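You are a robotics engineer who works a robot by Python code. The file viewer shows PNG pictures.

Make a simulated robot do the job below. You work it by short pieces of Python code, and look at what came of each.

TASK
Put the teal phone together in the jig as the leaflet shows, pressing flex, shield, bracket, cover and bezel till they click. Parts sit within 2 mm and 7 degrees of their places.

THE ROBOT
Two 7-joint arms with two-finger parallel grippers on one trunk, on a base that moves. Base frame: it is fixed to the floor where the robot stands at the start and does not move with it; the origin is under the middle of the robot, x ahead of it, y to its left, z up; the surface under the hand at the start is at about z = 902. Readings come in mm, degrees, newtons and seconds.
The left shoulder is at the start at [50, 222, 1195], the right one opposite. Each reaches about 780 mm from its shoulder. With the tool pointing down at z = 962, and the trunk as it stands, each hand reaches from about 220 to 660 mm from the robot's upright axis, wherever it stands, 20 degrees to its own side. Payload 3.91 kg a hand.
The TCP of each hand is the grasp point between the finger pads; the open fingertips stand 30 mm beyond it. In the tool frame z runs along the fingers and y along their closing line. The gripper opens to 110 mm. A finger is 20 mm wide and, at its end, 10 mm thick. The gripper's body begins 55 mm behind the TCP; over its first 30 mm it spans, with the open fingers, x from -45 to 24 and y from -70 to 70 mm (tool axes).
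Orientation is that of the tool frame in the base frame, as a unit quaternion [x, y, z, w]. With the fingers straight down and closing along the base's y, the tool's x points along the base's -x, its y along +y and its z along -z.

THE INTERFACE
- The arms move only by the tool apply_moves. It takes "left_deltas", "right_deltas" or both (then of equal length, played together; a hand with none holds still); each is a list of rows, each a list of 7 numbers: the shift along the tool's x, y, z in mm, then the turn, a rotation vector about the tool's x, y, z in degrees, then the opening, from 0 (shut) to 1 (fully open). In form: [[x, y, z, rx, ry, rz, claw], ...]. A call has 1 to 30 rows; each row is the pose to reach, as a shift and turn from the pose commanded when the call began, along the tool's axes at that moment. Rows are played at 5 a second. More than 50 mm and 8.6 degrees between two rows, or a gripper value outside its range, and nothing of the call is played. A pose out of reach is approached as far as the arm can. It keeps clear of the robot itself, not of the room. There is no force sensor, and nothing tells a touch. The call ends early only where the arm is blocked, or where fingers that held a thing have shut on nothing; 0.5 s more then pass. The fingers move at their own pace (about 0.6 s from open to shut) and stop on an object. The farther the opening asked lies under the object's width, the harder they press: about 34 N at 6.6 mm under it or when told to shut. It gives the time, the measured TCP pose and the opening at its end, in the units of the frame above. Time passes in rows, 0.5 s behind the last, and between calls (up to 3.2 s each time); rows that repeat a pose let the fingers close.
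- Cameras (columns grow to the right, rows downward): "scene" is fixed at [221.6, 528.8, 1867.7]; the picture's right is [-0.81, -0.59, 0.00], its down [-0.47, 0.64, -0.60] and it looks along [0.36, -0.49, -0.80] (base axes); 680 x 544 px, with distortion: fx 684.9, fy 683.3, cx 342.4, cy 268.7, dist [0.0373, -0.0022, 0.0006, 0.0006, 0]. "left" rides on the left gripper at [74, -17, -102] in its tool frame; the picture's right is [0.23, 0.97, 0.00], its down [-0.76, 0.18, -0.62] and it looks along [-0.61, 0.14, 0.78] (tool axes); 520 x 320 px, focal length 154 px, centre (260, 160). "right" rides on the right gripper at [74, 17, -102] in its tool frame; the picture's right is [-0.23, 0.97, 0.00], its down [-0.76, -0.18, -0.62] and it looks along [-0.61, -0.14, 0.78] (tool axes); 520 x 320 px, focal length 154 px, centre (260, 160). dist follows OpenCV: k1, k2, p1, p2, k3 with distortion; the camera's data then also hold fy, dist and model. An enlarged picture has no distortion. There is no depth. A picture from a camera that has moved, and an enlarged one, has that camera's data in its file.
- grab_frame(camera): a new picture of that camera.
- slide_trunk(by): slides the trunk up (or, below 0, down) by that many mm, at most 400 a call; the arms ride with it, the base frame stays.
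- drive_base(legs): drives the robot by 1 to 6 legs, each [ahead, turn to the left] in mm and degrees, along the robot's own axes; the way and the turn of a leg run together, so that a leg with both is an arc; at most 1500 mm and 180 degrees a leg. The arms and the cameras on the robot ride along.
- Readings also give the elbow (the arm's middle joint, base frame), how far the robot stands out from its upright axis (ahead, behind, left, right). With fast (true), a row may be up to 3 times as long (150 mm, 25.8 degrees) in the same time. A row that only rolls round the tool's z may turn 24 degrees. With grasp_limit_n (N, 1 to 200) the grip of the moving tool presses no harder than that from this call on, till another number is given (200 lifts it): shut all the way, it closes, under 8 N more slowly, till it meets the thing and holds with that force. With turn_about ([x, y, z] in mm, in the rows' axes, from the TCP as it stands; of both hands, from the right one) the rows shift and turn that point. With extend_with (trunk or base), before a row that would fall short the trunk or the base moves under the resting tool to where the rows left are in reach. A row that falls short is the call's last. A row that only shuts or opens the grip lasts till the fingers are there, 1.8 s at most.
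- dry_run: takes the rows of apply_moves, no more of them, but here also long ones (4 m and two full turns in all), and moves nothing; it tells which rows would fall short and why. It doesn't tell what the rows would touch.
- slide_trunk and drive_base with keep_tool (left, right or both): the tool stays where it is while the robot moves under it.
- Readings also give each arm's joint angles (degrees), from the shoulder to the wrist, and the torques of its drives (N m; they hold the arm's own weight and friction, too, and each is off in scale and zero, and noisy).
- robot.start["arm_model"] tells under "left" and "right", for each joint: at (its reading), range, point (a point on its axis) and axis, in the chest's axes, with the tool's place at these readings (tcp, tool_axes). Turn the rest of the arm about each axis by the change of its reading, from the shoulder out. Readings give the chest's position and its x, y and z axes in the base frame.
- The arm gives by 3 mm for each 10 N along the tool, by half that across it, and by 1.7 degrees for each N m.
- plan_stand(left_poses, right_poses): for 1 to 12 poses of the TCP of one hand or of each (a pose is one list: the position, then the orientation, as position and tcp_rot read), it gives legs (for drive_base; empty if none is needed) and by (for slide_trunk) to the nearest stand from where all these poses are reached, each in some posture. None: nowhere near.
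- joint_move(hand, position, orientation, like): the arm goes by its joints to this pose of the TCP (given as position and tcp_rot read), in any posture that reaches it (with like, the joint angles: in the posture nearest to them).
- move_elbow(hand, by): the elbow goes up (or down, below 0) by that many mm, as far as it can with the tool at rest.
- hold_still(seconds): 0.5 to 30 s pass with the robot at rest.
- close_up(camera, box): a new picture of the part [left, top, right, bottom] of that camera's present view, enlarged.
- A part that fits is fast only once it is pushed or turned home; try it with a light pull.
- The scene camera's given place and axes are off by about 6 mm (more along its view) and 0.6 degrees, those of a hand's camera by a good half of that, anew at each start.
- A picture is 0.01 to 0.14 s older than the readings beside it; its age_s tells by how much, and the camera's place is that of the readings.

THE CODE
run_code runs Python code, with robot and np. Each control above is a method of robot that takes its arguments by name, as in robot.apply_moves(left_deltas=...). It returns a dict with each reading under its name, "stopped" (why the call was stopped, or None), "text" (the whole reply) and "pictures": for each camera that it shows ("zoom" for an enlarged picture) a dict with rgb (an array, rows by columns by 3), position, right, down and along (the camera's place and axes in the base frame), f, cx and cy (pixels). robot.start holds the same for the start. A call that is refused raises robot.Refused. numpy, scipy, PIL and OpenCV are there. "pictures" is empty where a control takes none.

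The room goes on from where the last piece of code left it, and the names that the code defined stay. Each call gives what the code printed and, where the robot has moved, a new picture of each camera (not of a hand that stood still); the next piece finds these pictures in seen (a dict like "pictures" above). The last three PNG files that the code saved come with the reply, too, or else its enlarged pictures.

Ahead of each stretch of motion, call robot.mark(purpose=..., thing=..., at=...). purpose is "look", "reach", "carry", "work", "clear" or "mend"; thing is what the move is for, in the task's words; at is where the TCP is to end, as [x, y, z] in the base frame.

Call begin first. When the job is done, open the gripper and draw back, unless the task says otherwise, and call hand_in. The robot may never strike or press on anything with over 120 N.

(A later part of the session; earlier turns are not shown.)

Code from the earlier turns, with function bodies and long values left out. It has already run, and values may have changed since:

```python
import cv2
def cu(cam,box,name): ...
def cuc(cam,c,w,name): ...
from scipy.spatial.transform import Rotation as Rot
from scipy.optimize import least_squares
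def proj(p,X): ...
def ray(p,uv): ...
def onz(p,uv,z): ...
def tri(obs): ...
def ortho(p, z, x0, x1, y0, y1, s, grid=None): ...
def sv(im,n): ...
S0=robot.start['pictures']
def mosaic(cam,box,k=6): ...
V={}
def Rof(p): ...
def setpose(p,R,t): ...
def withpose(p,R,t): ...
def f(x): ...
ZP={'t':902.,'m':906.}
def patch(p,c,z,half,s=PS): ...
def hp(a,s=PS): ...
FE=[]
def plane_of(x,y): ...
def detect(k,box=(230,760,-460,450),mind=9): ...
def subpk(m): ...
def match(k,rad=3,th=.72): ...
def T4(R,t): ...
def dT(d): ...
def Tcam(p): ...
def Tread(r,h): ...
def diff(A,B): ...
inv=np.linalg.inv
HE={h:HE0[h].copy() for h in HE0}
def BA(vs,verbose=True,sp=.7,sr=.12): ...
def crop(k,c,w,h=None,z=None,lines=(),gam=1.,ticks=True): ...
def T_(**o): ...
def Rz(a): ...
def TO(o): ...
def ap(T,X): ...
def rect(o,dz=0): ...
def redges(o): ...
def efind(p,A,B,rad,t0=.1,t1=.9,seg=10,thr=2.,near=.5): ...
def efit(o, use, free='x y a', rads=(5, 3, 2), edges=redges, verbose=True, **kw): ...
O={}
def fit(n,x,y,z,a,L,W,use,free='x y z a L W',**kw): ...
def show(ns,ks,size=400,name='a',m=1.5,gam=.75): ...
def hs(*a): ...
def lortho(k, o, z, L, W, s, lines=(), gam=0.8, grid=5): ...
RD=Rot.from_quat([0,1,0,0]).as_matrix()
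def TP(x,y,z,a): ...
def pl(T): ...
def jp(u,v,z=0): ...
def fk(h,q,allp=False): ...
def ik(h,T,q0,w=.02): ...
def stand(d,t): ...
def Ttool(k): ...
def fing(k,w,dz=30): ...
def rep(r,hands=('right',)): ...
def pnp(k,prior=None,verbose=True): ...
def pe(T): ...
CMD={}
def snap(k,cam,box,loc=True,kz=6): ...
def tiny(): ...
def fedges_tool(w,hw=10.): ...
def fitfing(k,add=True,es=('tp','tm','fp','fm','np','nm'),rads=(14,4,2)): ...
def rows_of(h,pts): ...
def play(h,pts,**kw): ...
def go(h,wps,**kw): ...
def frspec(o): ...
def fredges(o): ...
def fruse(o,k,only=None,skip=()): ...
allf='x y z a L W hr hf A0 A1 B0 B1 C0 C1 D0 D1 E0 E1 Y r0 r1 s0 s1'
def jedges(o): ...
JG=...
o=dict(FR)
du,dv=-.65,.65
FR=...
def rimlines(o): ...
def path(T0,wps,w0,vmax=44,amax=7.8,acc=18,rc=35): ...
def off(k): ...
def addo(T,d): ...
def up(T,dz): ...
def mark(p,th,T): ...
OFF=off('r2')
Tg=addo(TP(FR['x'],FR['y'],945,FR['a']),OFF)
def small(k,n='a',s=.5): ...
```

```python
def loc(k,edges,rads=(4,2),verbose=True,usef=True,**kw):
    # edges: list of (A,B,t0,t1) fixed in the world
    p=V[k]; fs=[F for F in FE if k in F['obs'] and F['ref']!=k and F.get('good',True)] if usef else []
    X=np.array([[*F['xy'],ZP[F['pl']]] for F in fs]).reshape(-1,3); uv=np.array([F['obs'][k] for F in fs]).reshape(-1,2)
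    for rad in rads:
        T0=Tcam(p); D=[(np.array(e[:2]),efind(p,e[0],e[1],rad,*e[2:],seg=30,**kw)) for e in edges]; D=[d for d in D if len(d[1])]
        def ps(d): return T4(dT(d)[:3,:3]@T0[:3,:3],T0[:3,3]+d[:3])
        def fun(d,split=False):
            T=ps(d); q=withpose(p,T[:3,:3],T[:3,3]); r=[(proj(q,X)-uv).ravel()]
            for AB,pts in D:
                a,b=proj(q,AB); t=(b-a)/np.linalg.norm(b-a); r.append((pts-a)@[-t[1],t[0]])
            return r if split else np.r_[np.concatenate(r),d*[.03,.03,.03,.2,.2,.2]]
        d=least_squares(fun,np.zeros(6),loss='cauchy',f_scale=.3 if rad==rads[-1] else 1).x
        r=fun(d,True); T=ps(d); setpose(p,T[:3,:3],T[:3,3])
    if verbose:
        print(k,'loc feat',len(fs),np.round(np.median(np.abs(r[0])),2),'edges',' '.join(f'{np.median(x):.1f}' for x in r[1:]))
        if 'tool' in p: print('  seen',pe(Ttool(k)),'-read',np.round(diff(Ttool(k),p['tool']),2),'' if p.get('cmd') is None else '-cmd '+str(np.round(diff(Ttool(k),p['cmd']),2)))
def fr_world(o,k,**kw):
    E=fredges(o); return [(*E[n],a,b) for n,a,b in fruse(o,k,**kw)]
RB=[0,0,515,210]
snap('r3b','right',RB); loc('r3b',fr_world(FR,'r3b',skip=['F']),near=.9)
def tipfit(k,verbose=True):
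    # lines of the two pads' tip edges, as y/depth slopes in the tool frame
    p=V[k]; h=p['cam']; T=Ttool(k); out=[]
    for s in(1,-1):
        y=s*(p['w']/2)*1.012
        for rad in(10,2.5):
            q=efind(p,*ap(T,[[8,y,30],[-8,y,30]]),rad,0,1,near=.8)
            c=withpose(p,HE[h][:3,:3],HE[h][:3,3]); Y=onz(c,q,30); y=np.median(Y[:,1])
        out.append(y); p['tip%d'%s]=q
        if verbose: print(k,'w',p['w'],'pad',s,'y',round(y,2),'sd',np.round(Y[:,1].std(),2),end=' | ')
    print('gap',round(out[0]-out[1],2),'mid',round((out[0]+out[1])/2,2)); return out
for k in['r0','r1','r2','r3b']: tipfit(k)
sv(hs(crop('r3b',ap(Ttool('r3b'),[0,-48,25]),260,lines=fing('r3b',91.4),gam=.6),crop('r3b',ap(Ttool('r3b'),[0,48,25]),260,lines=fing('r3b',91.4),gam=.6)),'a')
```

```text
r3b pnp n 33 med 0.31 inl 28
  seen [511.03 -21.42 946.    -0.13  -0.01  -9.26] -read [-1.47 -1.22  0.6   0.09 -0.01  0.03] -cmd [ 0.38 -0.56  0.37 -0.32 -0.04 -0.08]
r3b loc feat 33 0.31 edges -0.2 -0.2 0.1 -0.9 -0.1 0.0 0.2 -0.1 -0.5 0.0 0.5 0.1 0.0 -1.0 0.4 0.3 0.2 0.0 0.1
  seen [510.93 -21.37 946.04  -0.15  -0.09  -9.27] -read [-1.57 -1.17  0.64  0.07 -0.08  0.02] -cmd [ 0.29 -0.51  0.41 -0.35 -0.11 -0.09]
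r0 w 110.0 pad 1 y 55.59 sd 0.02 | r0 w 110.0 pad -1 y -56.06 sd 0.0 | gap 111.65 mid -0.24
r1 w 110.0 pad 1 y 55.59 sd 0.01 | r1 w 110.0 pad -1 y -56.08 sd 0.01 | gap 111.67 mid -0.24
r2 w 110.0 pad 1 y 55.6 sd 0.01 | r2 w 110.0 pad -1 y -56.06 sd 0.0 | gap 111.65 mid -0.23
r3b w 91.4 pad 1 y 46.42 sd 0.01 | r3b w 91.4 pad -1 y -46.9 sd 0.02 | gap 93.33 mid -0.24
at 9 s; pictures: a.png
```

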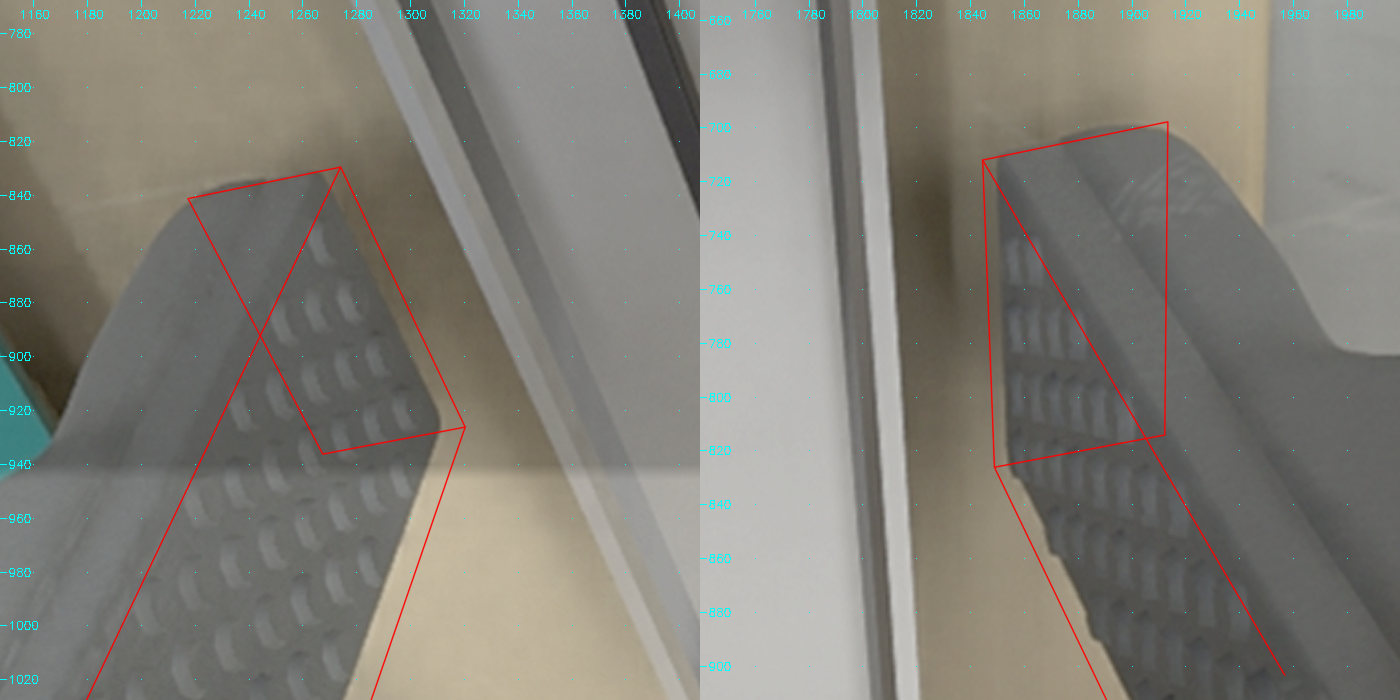

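```python
Tg=addo(CMD['right'],np.array([.15,.9,-.5,0,0,0]))
r=play('right',[(Tg,84),(Tg,0)],grasp_limit_n=12)
snap('r4','right',RB); tipfit('r4')
F4=efit(FR,{'r4':fruse(FR,'r4',skip=['F'])},'x y z a rx ry',rads=(6,3,2),edges=fredges,near=.9)
small('r4',s=.4)
```

```text
t 10.3 stopped None chest [52.6, 12.4, 1197.6]
right [510.6, -20.6, 945.2] [ 0.11  0.12 -9.18] w 75.9 q [79.0, 62.1, -89.4, 116.5, -98.5, 84.0, -86.9] tq [9.08, 1.26, 6.54, 0.51, -0.08, -0.08, 0.03]
  cmd [510.8  -19.95 945.13   0.18   0.08  -9.18] 0 rows 2
  !! ["right joints allow a turn about the tool's z of: [260.0, -80.0]"]
r4 pnp n 32 med 0.22 inl 28
  seen [511.53 -20.42 944.9    0.11   0.27  -9.19] -read [ 0.93  0.18 -0.3   0.03  0.14 -0.01] -cmd [ 0.74 -0.47 -0.23 -0.03  0.2  -0.01]
r4 w 75.9 pad 1 y 39.38 sd 0.1 | r4 w 75.9 pad -1 y -39.81 sd 0.02 | gap 79.18 mid -0.21
{'x': 511.22, 'y': -20.52, 'z': 924.21, 'a': -9.28, 'L': 162, 'W': 76, 'hr': 3.1, 'hf': 4.9, 'A0': -52, 'A1': -50, 'B0': 32, 'B1': 34, 'C0': 6, 'C1': 8, 'D0': -25, 'D1': -23, 'E0': 14, 'E1': 16, 'Y': 59, 'r0': 41, 'r1': 57, 's0': 18, 's1': 34, 'rx': 0.03, 'ry': 0.09}
    r4.A0f:26/-0.1/0.1 r4.A0bf:16/-0.1/0.1 r4.A1t:39/0.1/0.1 r4.B0f:27/-0.8/0.8 r4.B1t:23/0.1/0.1 r4.C0t:20/0.0/0.0 r4.C1f:19/0.2/0.2 r4.D0t:40/-0.1/0.1 r4.D1f:40/-0.5/0.5 r4.E0t:11/-0.0/0.0 r4.E1f:2/0.4/0.4 r4.Yt:7/0.3/0.3 r4.r0t:6/0.2/0.2 r4.r1f:6/-0.9/0.9 r4.s0t:4/0.4/0.4 r4.s1f:4/0.2/0.2 r4.N:40/0.1/0.1 r4.L:39/-0.1/0.1 r4.R:39/0.2/0.2
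at 10 s; pictures: scene, right, a.png
```

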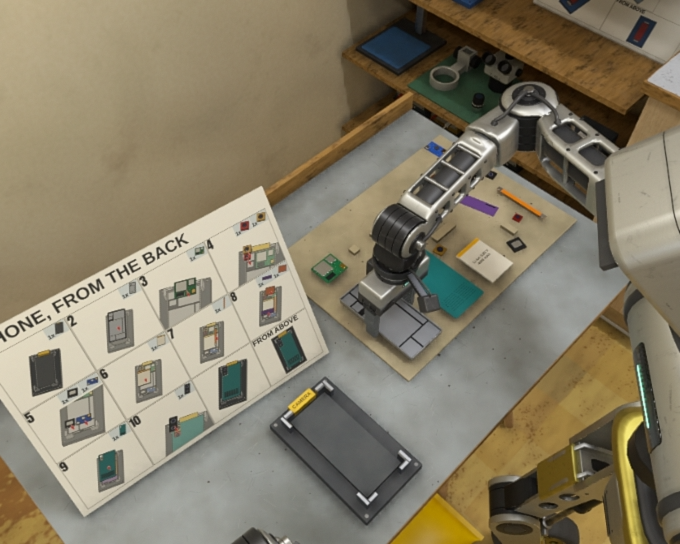

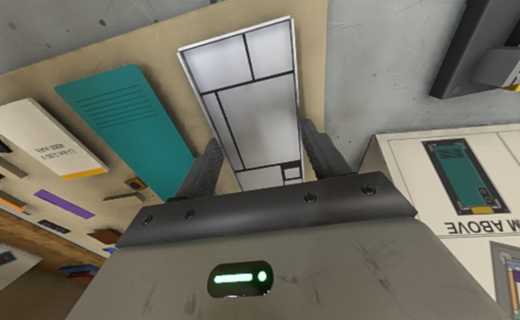

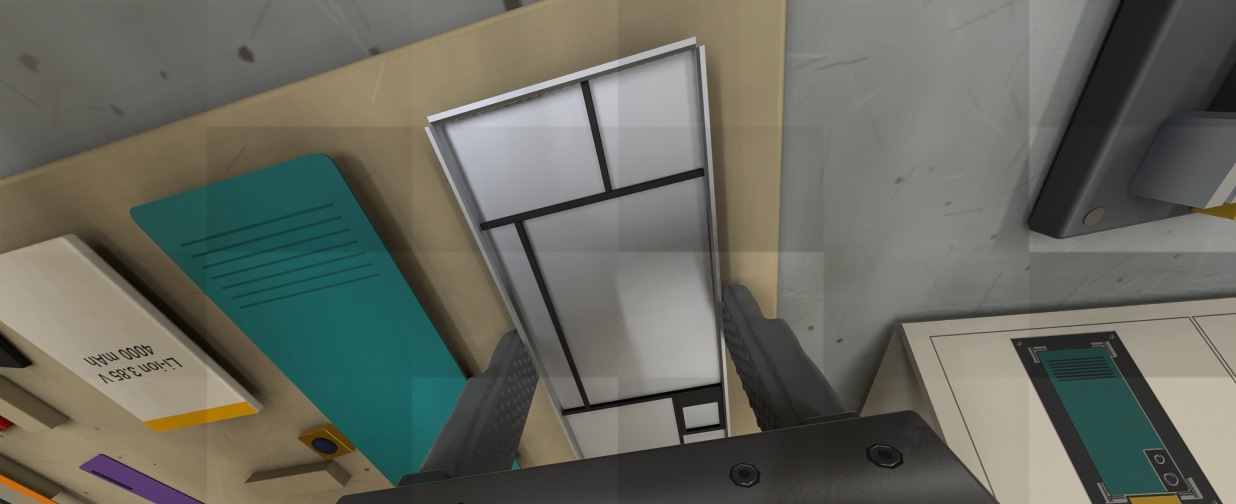

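```python
ps=dict(S0['scene']); setpose(ps,Rof(V['s0']),V['s0']['position'])
d=ray(ps,np.array([263.,186])); n=np.array([.287,.958,0]); print('leaflet top',ps['position']+d*((np.array([557,88,906])-ps['position'])@n/(d@n)))
G=inv(Ttool('r4'))@TO(F4); print(np.round(G,3))
OFF=off('r4')
Tp=TO(dict(x=JG['x'],y=JG['y'],z=934.25,a=JG['a']))@inv(G)
Th=addo(up(Tp,16),OFF)
mark('carry','phone frame',Tp)
c=CMD['right']
r=go('right',[(up(c,35),None),(addo(c,np.array([-55,70,48,0,0,0])),None),(up(Th,16),None),(Th,None)])
snap('r5','right',RB)
small('r5',s=.4)
```

```text
leaflet top [ 696.729   46.14  1169.654]
[[-1.    -0.002  0.003  0.195]
 [-0.002  1.     0.001 -0.188]
 [-0.003  0.001 -1.    20.689]
 [ 0.     0.     0.     1.   ]]
t 12.8 stopped None chest [51.9, 12.5, 1194.0]
right [443.5, 203.3, 971.9] [ 0.13 -0.22 -9.18] w 75.8 q [84.6, 18.3, -89.3, 92.7, -95.3, 89.2, -67.3] tq [13.0, 0.49, 7.4, 0.46, -0.19, -0.15, 0.02]
  cmd [443.62 203.98 971.17   0.14  -0.01  -9.38] 0.0 rows 10
  !! ["right joints allow a turn about the tool's z of: [240.0, -100.0]"]
r5 pnp n 50 med 0.26 inl 47
  seen [444.15 202.59 971.4    0.06  -0.11  -9.22] -read [ 0.65 -0.71 -0.5  -0.06  0.12 -0.04] -cmd [ 0.53 -1.39  0.23 -0.1  -0.08  0.16]
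at 13 s; pictures: scene, right, a.png
```

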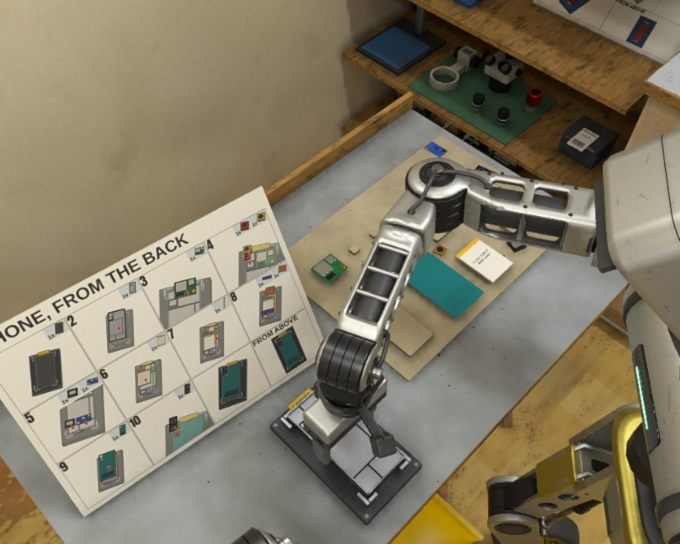

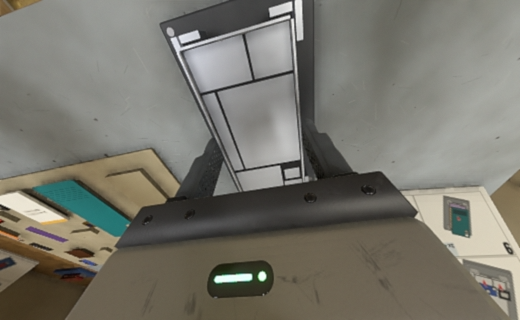

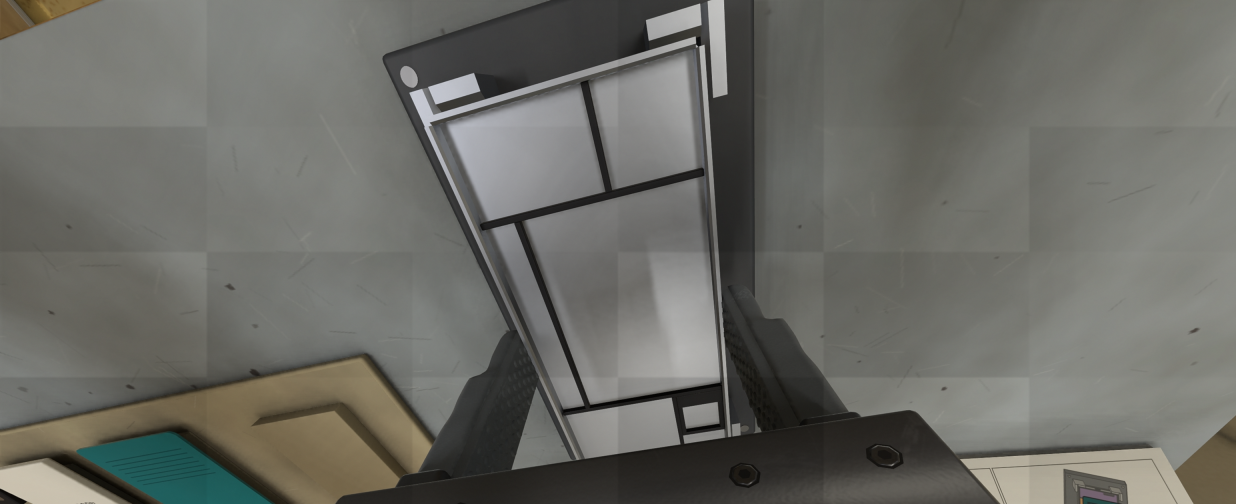

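```python
def mosaic(cam,box,k=6):
    W,H=(680,544) if cam=='scene' else (520,320)
    base=S0[cam]; x0,y0,x1,y1=box; tw,th=W/k,H/k; m=5 if cam=='scene' else 1
    nx=max(1,int(np.ceil((x1-x0-m)/(tw-m)-1e-9))); ny=max(1,int(np.ceil((y1-y0-m)/(th-m)-1e-9)))
    F=base['f']*k; CX=(base['cx']-x0)*k; CY=(base['cy']-y0)*k; w,h=int((x1-x0)*k),int((y1-y0)*k); tl=[]
    for yy in (np.linspace(y0,y1-th,ny) if ny>1 else [min(y0,H-th)]):
        for xx in (np.linspace(x0,x1-tw,nx) if nx>1 else [min(x0,W-tw)]):
            p=robot.close_up(camera=cam,box=[float(xx),float(yy),float(xx+tw),float(yy+th)])['pictures']['zoom']; s=F/p['f']
            ox,oy=CX+s*(.5-p['cx'])-.5,CY+s*(.5-p['cy'])-.5; hh,ww=p['rgb'].shape[:2]
            a0,b0=max(0,int(ox)-1),max(0,int(oy)-1); a1,b1=min(w,int(ox+ww*s)+2),min(h,int(oy+hh*s)+2)
            M=np.array([[s,0,ox-a0],[0,s,oy-b0]])
            mk=np.minimum.outer(np.minimum(np.arange(hh),np.arange(hh)[::-1]),np.minimum(np.arange(ww),np.arange(ww)[::-1])).astype(np.float32)+.01
            tl.append((a0,b0,a1,b1,cv2.warpAffine(p['rgb'].astype(np.float32),M,(a1-a0,b1-b0),flags=cv2.INTER_CUBIC,borderMode=cv2.BORDER_REPLICATE),cv2.warpAffine(mk,M,(a1-a0,b1-b0))))
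    A=[np.eye(len(tl))*.02]; B=[np.zeros((len(tl),3))]
    for i,t in enumerate(tl):
        for j,u in enumerate(tl[:i]):
            a0,b0,a1,b1=max(t[0],u[0]),max(t[1],u[1]),min(t[2],u[2]),min(t[3],u[3])
            if a1<=a0 or b1<=b0: continue
            c=lambda t,n:t[n][b0-t[1]:b1-t[1],a0-t[0]:a1-t[0]]
            ok=(c(t,5)>.5)&(c(u,5)>.5)
            if ok.sum()<300: continue
            row=np.zeros((1,len(tl))); row[0,i]=1; row[0,j]=-1; A.append(row); B.append(np.log((c(u,4)[ok].mean(0)+1)/(c(t,4)[ok].mean(0)+1))[None])
    g=np.exp(np.linalg.lstsq(np.concatenate(A),np.concatenate(B),rcond=None)[0]).astype(np.float32)
    acc=np.zeros((h,w,3),np.float32); wt=np.zeros((h,w),np.float32)
    for t,gi in zip(tl,g): acc[t[1]:t[3],t[0]:t[2]]+=t[4]*gi*t[5][...,None]; wt[t[1]:t[3],t[0]:t[2]]+=t[5]
    out={a:np.array(p[a]) for a in ['position','right','down','along']}
    out.update(rgb=np.clip(acc/np.maximum(wt,1e-6)[...,None]+.5,0,255).astype(np.uint8),f=F,cx=CX-.5,cy=CY-.5,cam=cam)
    return out
LB=[0,0,258,210]
snap('r5','right',RB); snap('l5','left',LB)
print(detect('r5'),detect('l5'))
vs=['l0','r0','s0','l1','r1','s1','l2','s2','r2','r3b','r5','l5']
for k in vs: match(k,rad=1.6)
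BA(vs)
JG=efit(JG,{**{k:list(jedges(JG)) for k in['l0','l1','l2']},'r5':[e for e in jedges(JG) if e[:2]=='NL' or e[:3]=='NRe']},'x y z a L W t c ls',rads=(4,2,1.5),edges=jedges,verbose=False); print(JG)
def asO(T,o):
    e=Rot.from_matrix(T[:3,:3]).as_euler('ZYX',degrees=True); return {**o,'x':T[0,3],'y':T[1,3],'z':T[2,3],'a':e[0],'ry':e[1],'rx':e[2]}
F5=asO(Ttool('r5')@G,FR)
F5=efit(F5,{'r5':fruse(F5,'r5',skip=['F'])},'x y z a rx ry',rads=(6,3,2),edges=fredges,near=.9)
sv(crop('l5',(500,550),1000,z=1,lines=[rect(F5)]+fing('r5',76)),'a')
```

```text
r5 pnp n 56 med 0.22 inl 50
  seen [444.13 202.58 971.4    0.06  -0.12  -9.21] -read [ 0.63 -0.72 -0.5  -0.06  0.11 -0.04] -cmd [ 0.51 -1.4   0.23 -0.1  -0.09  0.16]
l5 pnp n 23 med 0.28 inl 17
  seen [ 366.85  454.74 1045.49   -0.01    0.21    2.05] -read [ 0.35 -0.06  0.09 -0.01 -0.02 -0.02] -cmd [ 1.85  2.74  0.49 -0.01  0.21  0.05]
64 16
it 15 ZP {'t': np.float64(901.9054842994856), 'm': np.float64(907.8698448535154)} nf 287
left HE [ 1.71  1.31 -0.53  0.24 -0.35  0.22]
right HE [ 0.48 -0.68  0.27  0.01  0.26 -0.3 ]
l0 212 med 0.12 out 7 [ 0.96 -0.6  -0.62 -0.02 -0.14 -0.01]
r0 155 med 0.11 out 3 [-0.53 -0.1  -0.05  0.01  0.08  0.  ]
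s0 119 med 0.15 out 7 [-1.3  -2.79  0.52  0.16  0.26 -0.58]
l1 78 med 0.13 out 0 [-0.21 -1.03  0.04 -0.03  0.07  0.05]
r1 149 med 0.12 out 5 [ 1.15  0.1   0.68  0.   -0.03  0.06]
s1 109 med 0.13 out 8 [-0.7  -2.79  0.75  0.17  0.28 -0.59]
l2 37 med 0.24 out 2 [ 0.32  0.   -0.26  0.09  0.04  0.06]
s2 94 med 0.15 out 2 [-1.55 -2.45  0.35  0.15  0.24 -0.59]
r2 88 med 0.12 out 5 [ 0.38  0.83 -0.46  0.04 -0.09 -0.04]
r3b 34 med 0.18 out 1 [-1.17 -0.84  0.49  0.09 -0.02  0.03]
r5 60 med 0.14 out 2 [ 0.83 -0.2  -0.58 -0.06  0.1  -0.04]
l5 26 med 0.27 out 2 [ 0.35  0.07 -0.08 -0.01 -0.02  0.  ]
{'x': 444.2647436175873, 'y': 203.3468707360682, 'z': 937.8408598984091, 'a': -9.476720735491886, 'L': 163.0510241801754, 'W': 77.07633757440114, 't': 5.987519195308313, 'c': 1.877256063155189, 'ls': 14.139017108181463}
{'x': 444.28, 'y': 202.41, 'z': 950.74, 'a': -9.28, 'L': 162, 'W': 76, 'hr': 3.1, 'hf': 4.9, 'A0': -52, 'A1': -50, 'B0': 32, 'B1': 34, 'C0': 6, 'C1': 8, 'D0': -25, 'D1': -23, 'E0': 14, 'E1': 16, 'Y': 59, 'r0': 41, 'r1': 57, 's0': 18, 's1': 34, 'ry': -0.26, 'rx': 0.01}
    r5.A0f:26/-0.1/0.1 r5.A0bf:16/-0.2/0.2 r5.A1t:39/0.1/0.1 r5.B0f:27/-0.8/0.8 r5.B1t:23/0.1/0.1 r5.C0t:20/0.1/0.1 r5.C1f:19/0.2/0.2 r5.D0t:40/-0.1/0.1 r5.D1f:40/-0.3/0.3 r5.E0t:11/0.0/0.0 r5.E1f:2/0.5/0.5 r5.Yt:7/0.3/0.3 r5.r0t:6/0.1/0.1 r5.r1f:6/-0.9/0.9 r5.s0t:4/0.5/0.5 r5.s1f:4/0.3/0.3 r5.N:40/0.1/0.1 r5.L:39/-0.1/0.1 r5.R:39/0.3/0.3
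at 13 s; pictures: a.png
```

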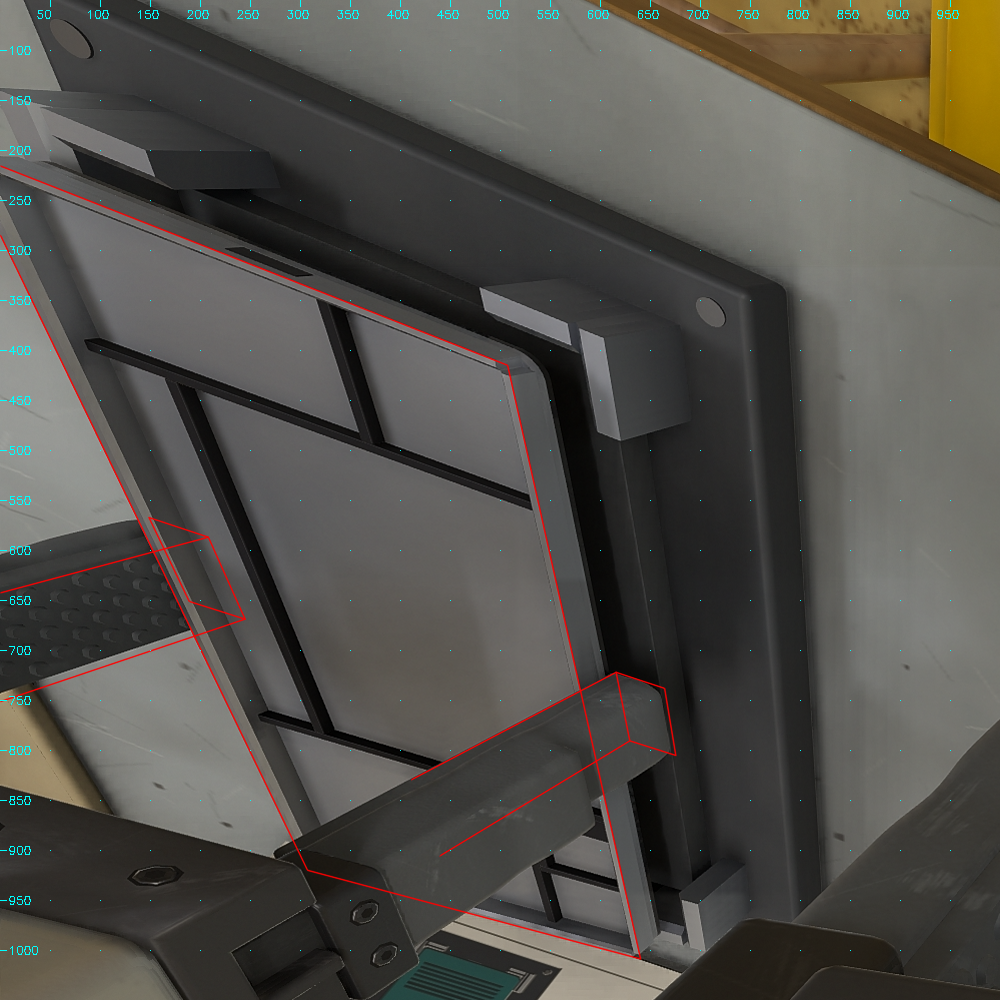

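```python
def fixto(Tnow,Ttar): return Ttar@inv(Tnow)@CMD['right']
Tp=fixto(TO(F5),TO(dict(x=JG['x'],y=JG['y'],z=934.1,a=JG['a'])))
r=play('right',[(up(Tp,d),0) for d in(14,11,7,3,.8,0)])
snap('r6','right',RB); snap('l6','left',LB)
F6=asO(Ttool('r6')@inv(Ttool('r5'))@TO(F5),FR)
F6=efit(F6,{'r6':fruse(F6,'r6',skip=['F'])},'x y z a rx ry',rads=(6,3,2),edges=fredges,near=.9)
sv(hs(crop('l6',(500,550),1000,z=.7,lines=[rect(F6)]),crop('r6',(1500,550),1000,z=.7)),'a')
```

```text
t 14.4 stopped None chest [51.7, 12.4, 1194.1]
right [443.9, 203.6, 954.7] [ 0.09  0.24 -9.64] w 75.9 q [83.0, 18.0, -90.3, 91.8, -96.6, 87.5, -67.4] tq [11.7, 0.29, 6.5, 0.21, 0.03, -0.28, -0.06]
  cmd [443.7  204.9  954.53   0.14   0.25  -9.58] 0 rows 6
  !! ["right joints allow a turn about the tool's z of: [240.0, -100.0]"]
r6 pnp n 49 med 0.23 inl 42
  seen [444.61 204.22 954.75   0.11   0.15  -9.6 ] -read [ 0.71  0.62  0.05  0.   -0.09  0.04] -cmd [ 0.91 -0.68  0.22 -0.04 -0.1  -0.02]
l6 pnp n 23 med 0.26 inl 20
  seen [ 366.76  454.84 1045.45    0.      0.21    2.06] -read [ 0.36  0.04 -0.05 -0.   -0.02 -0.01] -cmd [ 1.76  2.84  0.45 -0.01  0.21  0.06]
{'x': 444.48, 'y': 203.57, 'z': 934.24, 'a': -9.64, 'L': 162, 'W': 76, 'hr': 3.1, 'hf': 4.9, 'A0': -52, 'A1': -50, 'B0': 32, 'B1': 34, 'C0': 6, 'C1': 8, 'D0': -25, 'D1': -23, 'E0': 14, 'E1': 16, 'Y': 59, 'r0': 41, 'r1': 57, 's0': 18, 's1': 34, 'ry': 0.09, 'rx': 0.05}
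    r6.A0f:26/-0.1/0.1 r6.A0bf:16/-0.1/0.1 r6.A1t:39/0.1/0.1 r6.B0f:27/-0.8/0.8 r6.B1t:23/0.1/0.1 r6.C0t:20/0.0/0.0 r6.C1f:19/0.2/0.2 r6.D0t:40/-0.1/0.1 r6.D1f:40/-0.3/0.3 r6.E0t:11/0.0/0.0 r6.E1f:2/0.5/0.5 r6.Yt:7/0.3/0.3 r6.r0t:6/0.1/0.1 r6.r1f:6/-0.9/0.9 r6.s0t:4/0.5/0.5 r6.s1f:4/0.3/0.3 r6.N:40/0.1/0.1 r6.L:39/-0.1/0.1 r6.R:39/0.3/0.3
at 14 s; pictures: scene, right, a.png
```

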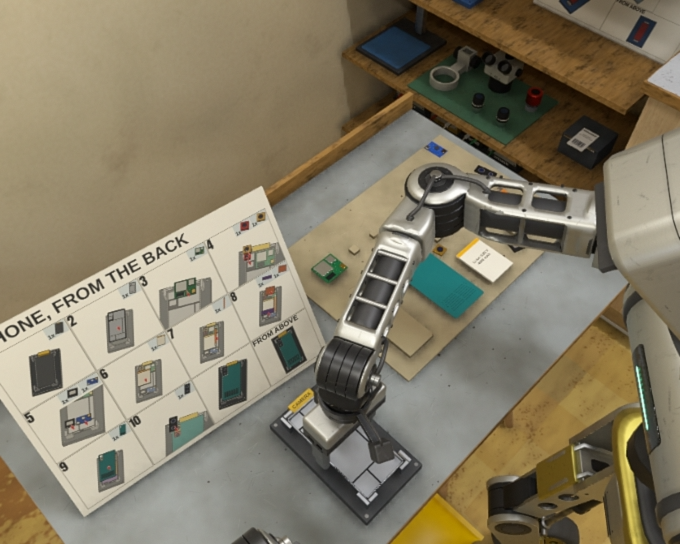

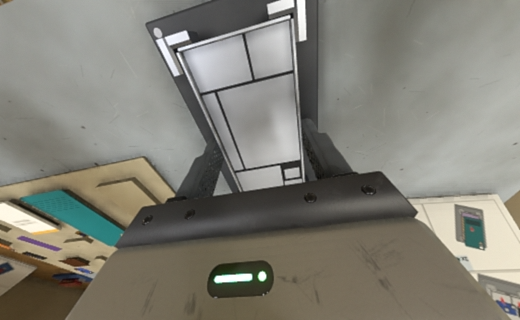

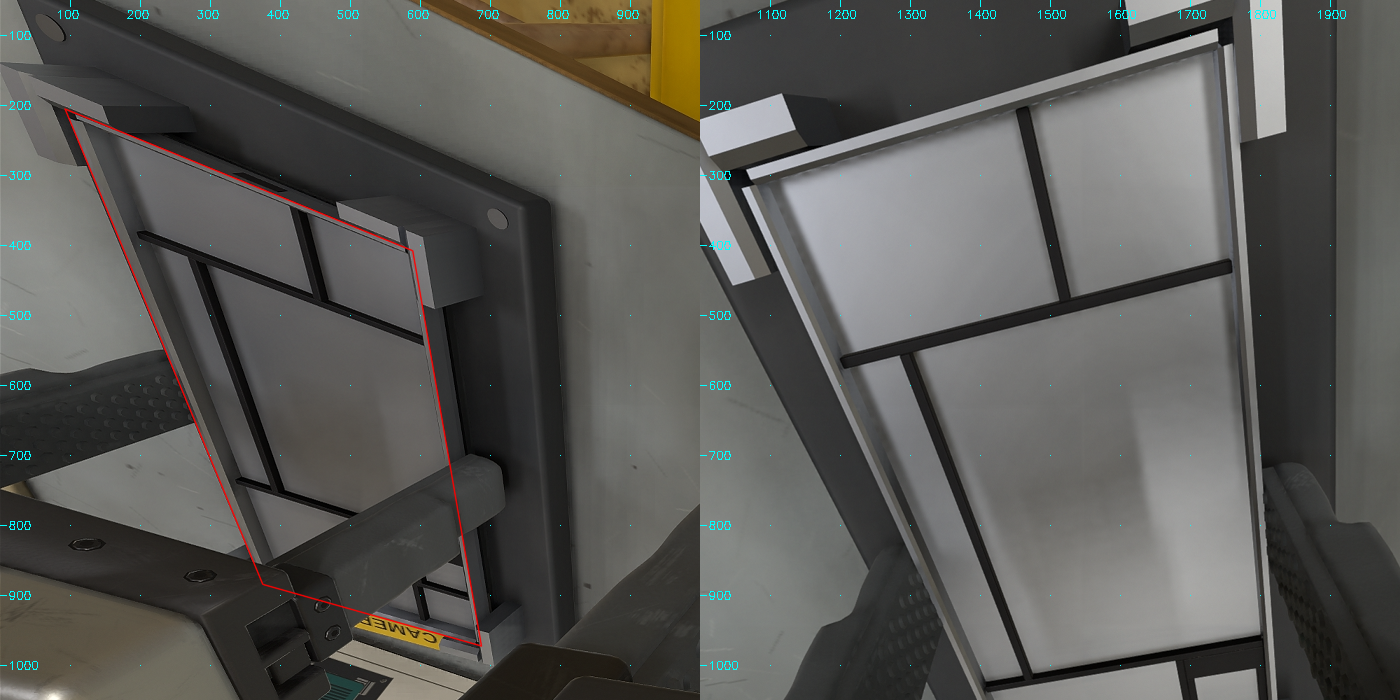

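```python
c=CMD['right']; mark('clear','phone frame',up(c,30))
r=play('right',[(c,88),(up(c,4),88),(up(c,17),88),(up(c,30),88)])
snap('r7','right',RB); snap('l7','left',LB); tipfit('r7')
FJ=efit({**F6,'rx':0,'ry':0},{'r7':fruse(F6,'r7',skip=['F']),'l7':fruse(F6,'l7',only=['A0','A0b','A1','C0','C1','D0','D1','R'])},'x y z a rx ry',rads=(5,3,2),edges=fredges,near=.9)
w=V['r7']['w']+1.7
sv(hs(crop('l7',ap(Ttool('r7'),[0,-45,25]),260,lines=fing('r7',w),gam=.6),crop('l7',ap(Ttool('r7'),[0,50,25]),260,lines=fing('r7',w),gam=.6)),'a')
```

```text
t 15.8 stopped None chest [51.8, 12.5, 1194.0]
right [443.4, 205.7, 984.6] [ 0.1   0.12 -9.64] w 87.8 q [85.8, 17.8, -88.2, 92.2, -93.9, 90.4, -66.9] tq [12.91, -0.14, 7.03, 0.18, -0.01, 0.02, 0.03]
  cmd [443.7  204.9  984.53   0.14   0.25  -9.58] 88 rows 4
  !! ["right joints allow a turn about the tool's z of: [240.0, -100.0]"]
r7 pnp n 62 med 0.21 inl 58
  seen [443.59 206.3  985.13   0.14   0.12  -9.61] -read [ 0.19  0.6   0.53  0.03 -0.01  0.03] -cmd [-0.12  1.4   0.6  -0.02 -0.13 -0.04]
l7 pnp n 35 med 0.24 inl 29
  seen [ 366.71  454.89 1045.36   -0.01    0.19    2.06] -read [ 0.31  0.09 -0.14 -0.01 -0.04  0.  ] -cmd [ 1.71  2.89  0.36 -0.01  0.19  0.06]
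r7 w 87.8 pad 1 y 43.92 sd 0.02 | r7 w 87.8 pad -1 y -45.51 sd 0.01 | gap 89.43 mid -0.8
{'x': 444.48, 'y': 203.61, 'z': 934.28, 'a': -9.66, 'L': 162, 'W': 76, 'hr': 3.1, 'hf': 4.9, 'A0': -52, 'A1': -50, 'B0': 32, 'B1': 34, 'C0': 6, 'C1': 8, 'D0': -25, 'D1': -23, 'E0': 14, 'E1': 16, 'Y': 59, 'r0': 41, 'r1': 57, 's0': 18, 's1': 34, 'ry': 0.08, 'rx': -0.36}
    r7.A0f:22/-0.1/0.1 r7.A0bf:13/0.2/0.2 r7.A1t:32/0.1/0.1 r7.B0f:23/-0.4/0.4 r7.B1t:20/-0.3/0.3 r7.C0t:16/0.3/0.3 r7.C1f:16/0.4/0.4 r7.D0t:39/-0.3/0.3 r7.D1f:38/-0.3/0.3 r7.E0t:12/0.0/0.0 r7.E1f:4/0.5/0.5 r7.Yt:6/0.5/0.5 r7.r0t:5/0.4/0.4 r7.r1f:5/-0.1/0.1 r7.s0f:3/0.5/0.5 r7.s1f:3/-0.1/0.1 r7.N:40/0.0/0.1 r7.L:40/-0.1/0.1 r7.R:40/0.1/0.1 l7.A0f:22/-1.3/1.3 l7.A0bf:11/-0.6/0.6 l7.A1t:29/-0.0/0.2 l7.C0t:10/0.9/0.9 l7.C1f:10/-1.2/1.2 l7.D0t:31/0.1/0.1 l7.D1f:31/-2.0/2.0 l7.R:40/0.5/0.6
at 16 s; pictures: scene, right, a.png
```

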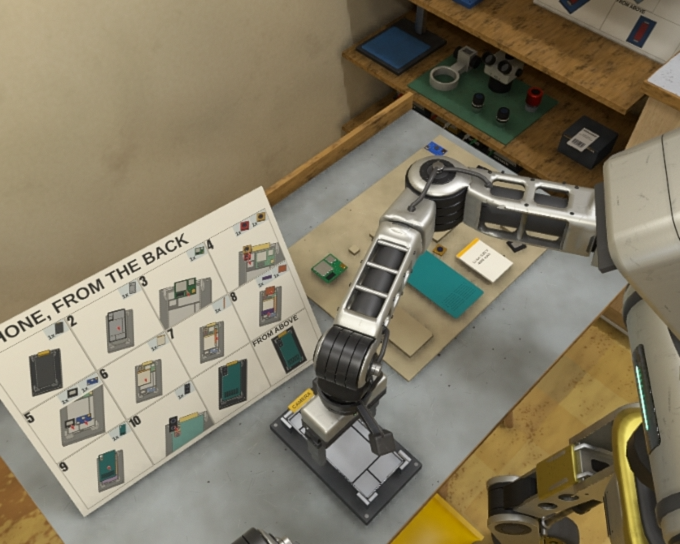

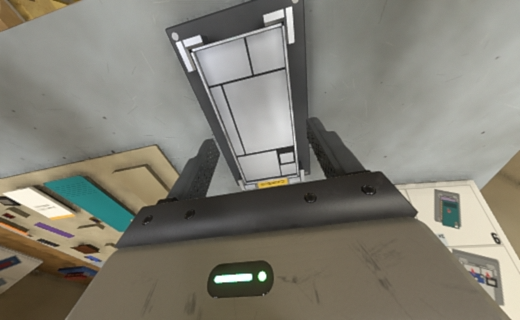

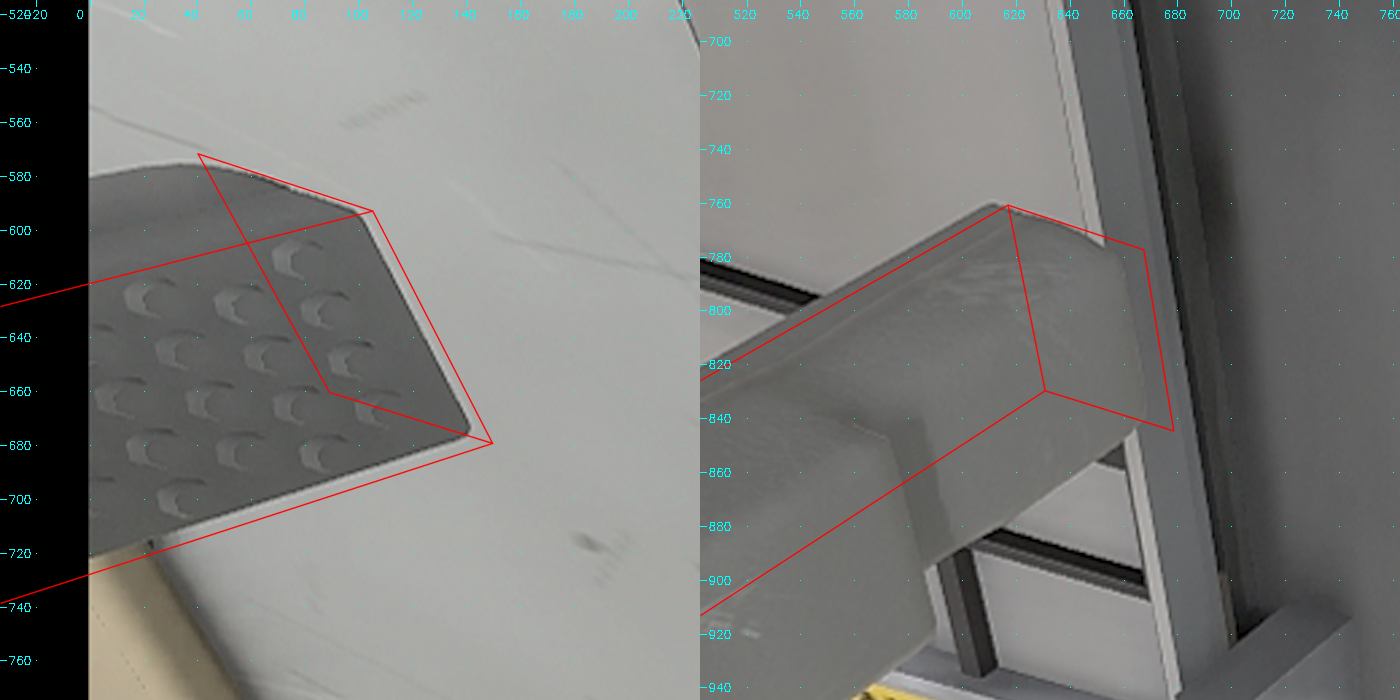

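```python
def jig_world(k,sel=None):
    E=jedges(JG); return [(*E[n],.15,.85) for n in E if sel is None or n[:2] in sel or n[:3] in sel]
loc('r7',jig_world('r7',['NL','NR']),near=.9); loc('l7',jig_world('l7',['NL','NR','FL']),near=.9)
LU=['A0','A0b','A1','C0','C1','D0','D1','R']
FJ=efit({**FJ,'rx':0,'ry':0},{'r7':fruse(FJ,'r7',skip=['F']),'l7':fruse(FJ,'l7',only=LU)},'x y z a hr hf',rads=(4,3,2),edges=fredges,near=.9)
def tipedges(o):
    T=Ttool('r7'); x0,x1,y,z=o['x0'],o['x1'],o['y'],o['z']
    return dict(t=ap(T,[[x0,y,z],[x1,y,z]]),f=ap(T,[[x1,y,z],[x1,y,z-12]]),n=ap(T,[[x0,y-.5,z],[x0,y-4,z]]))
o=efit(dict(x0=10,x1=-9.3,y=-45.5,z=30),{'r7':'tfn','l7':'tfn'},'x0 x1 y z',rads=(5,3,2),edges=tipedges,near=.9)
sv(hs(crop('l7',ap(Ttool('r7'),[0,-45,27]),200,lines=list(tipedges(o).values()),gam=.6),crop('r7',ap(Ttool('r7'),[0,-45,27]),200,lines=list(tipedges(o).values()),gam=.6)),'a')
```

```text
r7 loc feat 62 0.12 edges 0.1 -0.0 -0.0 -0.1 -0.1 -0.0 -0.0 -0.1 -0.1 -0.1 -0.1 -0.1 0.1 -0.0
  seen [443.57 206.31 985.12   0.13   0.11  -9.61] -read [ 0.17  0.61  0.52  0.03 -0.02  0.03] -cmd [-0.13  1.41  0.59 -0.03 -0.14 -0.04]
l7 loc feat 35 0.14 edges -0.1 -0.1 -0.2 -0.0 -0.1 -0.4 -0.1 0.1 0.0 -0.1 -0.1 -0.2 -0.1 -0.0 0.1 -0.4 -0.1 -0.0 0.2 -0.3 -0.0
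  seen [ 366.81  454.9  1045.18   -0.02    0.17    2.05] -read [ 0.41  0.1  -0.32 -0.02 -0.06 -0.02] -cmd [ 1.81  2.9   0.18 -0.03  0.17  0.05]
{'x': 444.48, 'y': 203.58, 'z': 934.51, 'a': -9.65, 'L': 162, 'W': 76, 'hr': 3.28, 'hf': 5.45, 'A0': -52, 'A1': -50, 'B0': 32, 'B1': 34, 'C0': 6, 'C1': 8, 'D0': -25, 'D1': -23, 'E0': 14, 'E1': 16, 'Y': 59, 'r0': 41, 'r1': 57, 's0': 18, 's1': 34, 'ry': 0, 'rx': 0}
    r7.A0f:21/0.3/0.3 r7.A0bf:13/0.3/0.3 r7.A1t:32/-0.1/0.1 r7.B0f:23/0.2/0.2 r7.B1t:20/-0.5/0.5 r7.C0t:16/-0.0/0.0 r7.C1f:16/0.4/0.4 r7.D0t:38/-0.3/0.3 r7.D1f:38/0.2/0.2 r7.E0t:12/-0.1/0.1 r7.E1f:4/0.5/0.5 r7.Yt:6/-0.4/0.4 r7.r0t:5/-0.4/0.4 r7.r1f:5/0.0/0.0 r7.s0t:3/0.4/0.4 r7.s1f:3/-0.1/0.1 r7.N:40/-0.0/0.1 r7.L:40/0.0/0.0 r7.R:40/-0.2/0.2 l7.A0f:22/-0.0/0.0 l7.A0bf:11/0.1/0.1 l7.A1t:29/-0.1/0.1 l7.C0t:10/0.2/0.2 l7.C1f:10/-0.2/0.2 l7.D0t:31/0.2/0.2 l7.D1f:31/-0.1/0.1 l7.R:40/0.1/0.3
{'x0': 9.89, 'x1': -9.5, 'y': -45.45, 'z': 29.88}
    r7.t:7/0.0/0.0 r7.f:3/-0.0/0.0 r7.n:2/0.1/0.1 l7.t:7/-0.0/0.0 l7.f:5/0.0/0.0 l7.n:2/-0.6/0.6
at 16 s; pictures: a.png
```

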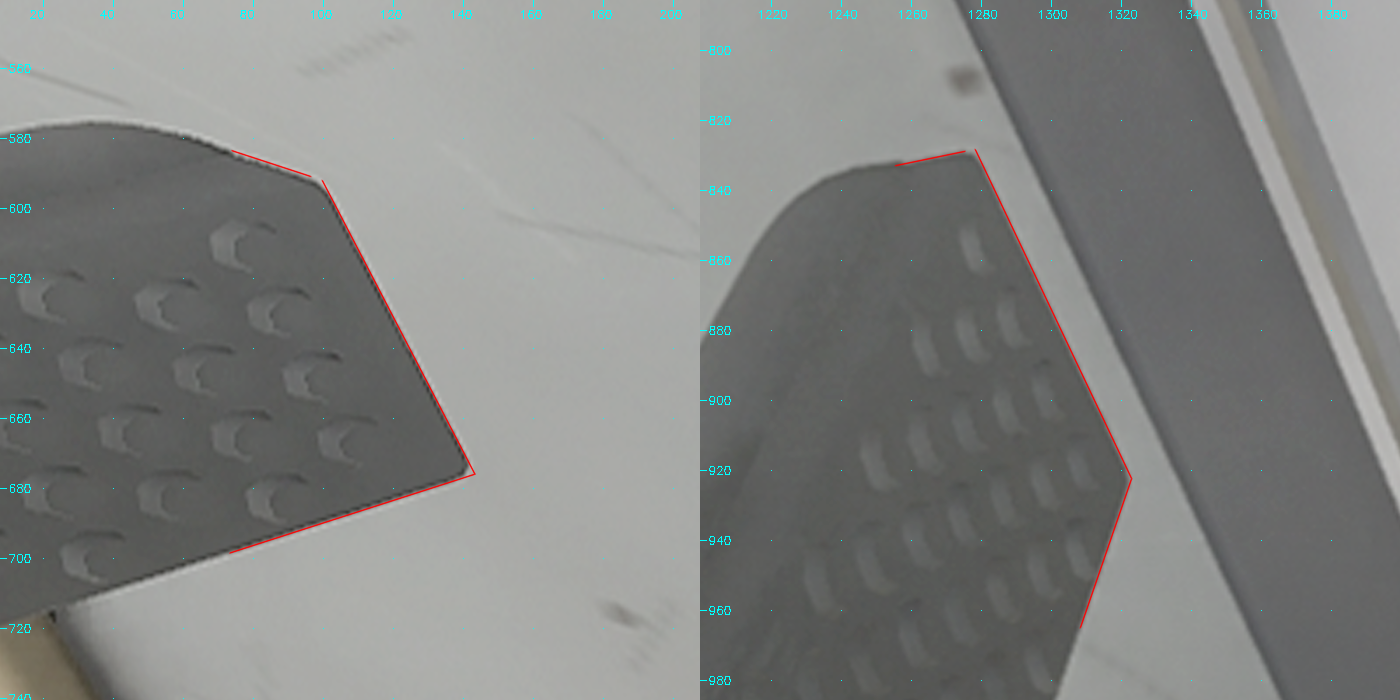

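```python
HE['right']=inv(T4(np.eye(3),[.2,-.8,0]))@HE['right']
FJ.update(z=934.4,hr=3.2,hf=5.3); ZM=ZP['m']
for n in O: O[n]['x']-=1; O[n]['y']+=.5
def refit(n,use,free='x y z a L W',**kw):
    print(n,end=' '); O[n]=efit(O[n],use,free,**kw)
refit('main',{'r1':'FL','r2':'FRL','s1':'FR'},'x y z a L W',near=.9)
def relf(o,F=None):
    F=F or FJ; D=inv(TO(F))@TO(o); q=asO(D,{}); return {k:round(float(v),2) for k,v in q.items()}
def fp(u,v,z=0,a=0): return TO({**FJ,'z':0})@T4(Rz(a),[u,v,z])
TD=T4(RD,[0,0,30])   # tip pose -> TCP pose
def tipat(o,du,dv,z,da=0): return TO({**o,'z':0,'rx':0,'ry':0})@T4(Rz(da),[du,dv,z])@TD
OFF=np.mean([off(k) for k in['r3b','r4','r5','r6']],0); print(OFF)
Tg=addo(tipat(O['main'],-1.5,0,ZM+8),OFF); c=CMD['right']
mark('reach','main board',Tg)
r=go('right',[(TP(450,120,1000,-9.4),75),(TP(510,-25,1000,-9.4),60),(addo(Tg,np.array([-15,0,30,0,0,0])),58),(up(Tg,7),58)])
snap('r8','right',RB); tipfit('r8'); print(detect('r8'))
refit('main',{'r1':'FL','r2':'FRL','s1':'FR','r8':'FRL'},'x y z a L W',near=.9)
sv(crop('r8',[O['main'][k] for k in 'xyz'],500,z=2,lines=[rect(O['main']),(rect(O['main'],-1),(0,255,0))]),'a')
```

```text
main {'x': 651.73, 'y': -42.98, 'z': 916.72, 'a': -9.27, 'L': 44.33, 'W': 48.98}
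    r1.F:4/0.3/0.3 r1.L:4/-0.1/0.1 r2.F:11/2.6/2.6 r2.R:7/0.1/0.1 r2.L:7/0.0/0.0 s1.F:11/-0.0/0.0 s1.R:10/-0.0/0.0
[-0.395  1.172 -0.081  0.125  0.018 -0.005]
t 18.6 stopped None chest [51.4, 13.6, 1195.5]
right [647.4, -43.2, 952.4] [ 0.1   0.12 -9.4 ] w 58.1 q [82.3, 56.2, -88.8, 84.3, -93.7, 84.2, -113.2] tq [11.49, 0.8, 6.94, 0.39, -0.18, -0.12, 0.05]
  cmd [649.85 -41.57 952.79   0.12   0.04  -9.28] 58.0 rows 12
  !! ["right joints allow a turn about the tool's z of: [280.0, -50.0]"]
r8 pnp n 42 med 0.27 inl 39
  seen [648.34 -44.26 951.8    0.17  -0.06  -9.39] -read [ 0.94 -1.06 -0.6   0.03 -0.19  0.01] -cmd [-1.51 -2.69 -0.99  0.03 -0.11 -0.12]
r8 w 58.1 pad 1 y 29.83 sd 0.18 | r8 w 58.1 pad -1 y -29.94 sd 0.01 | gap 59.77 mid -0.05
53
main {'x': 651.72, 'y': -42.93, 'z': 916.71, 'a': -9.29, 'L': 44.32, 'W': 49.02}
    r1.F:4/0.2/0.2 r1.L:4/0.1/0.1 r2.F:11/2.4/2.4 r2.R:7/0.1/0.1 r2.L:7/0.2/0.2 s1.F:11/-0.1/0.1 s1.R:10/-0.1/0.1 r8.F:20/0.0/0.1 r8.R:17/0.0/0.1 r8.L:18/-0.1/0.1
at 19 s; pictures: scene, right, a.png
```

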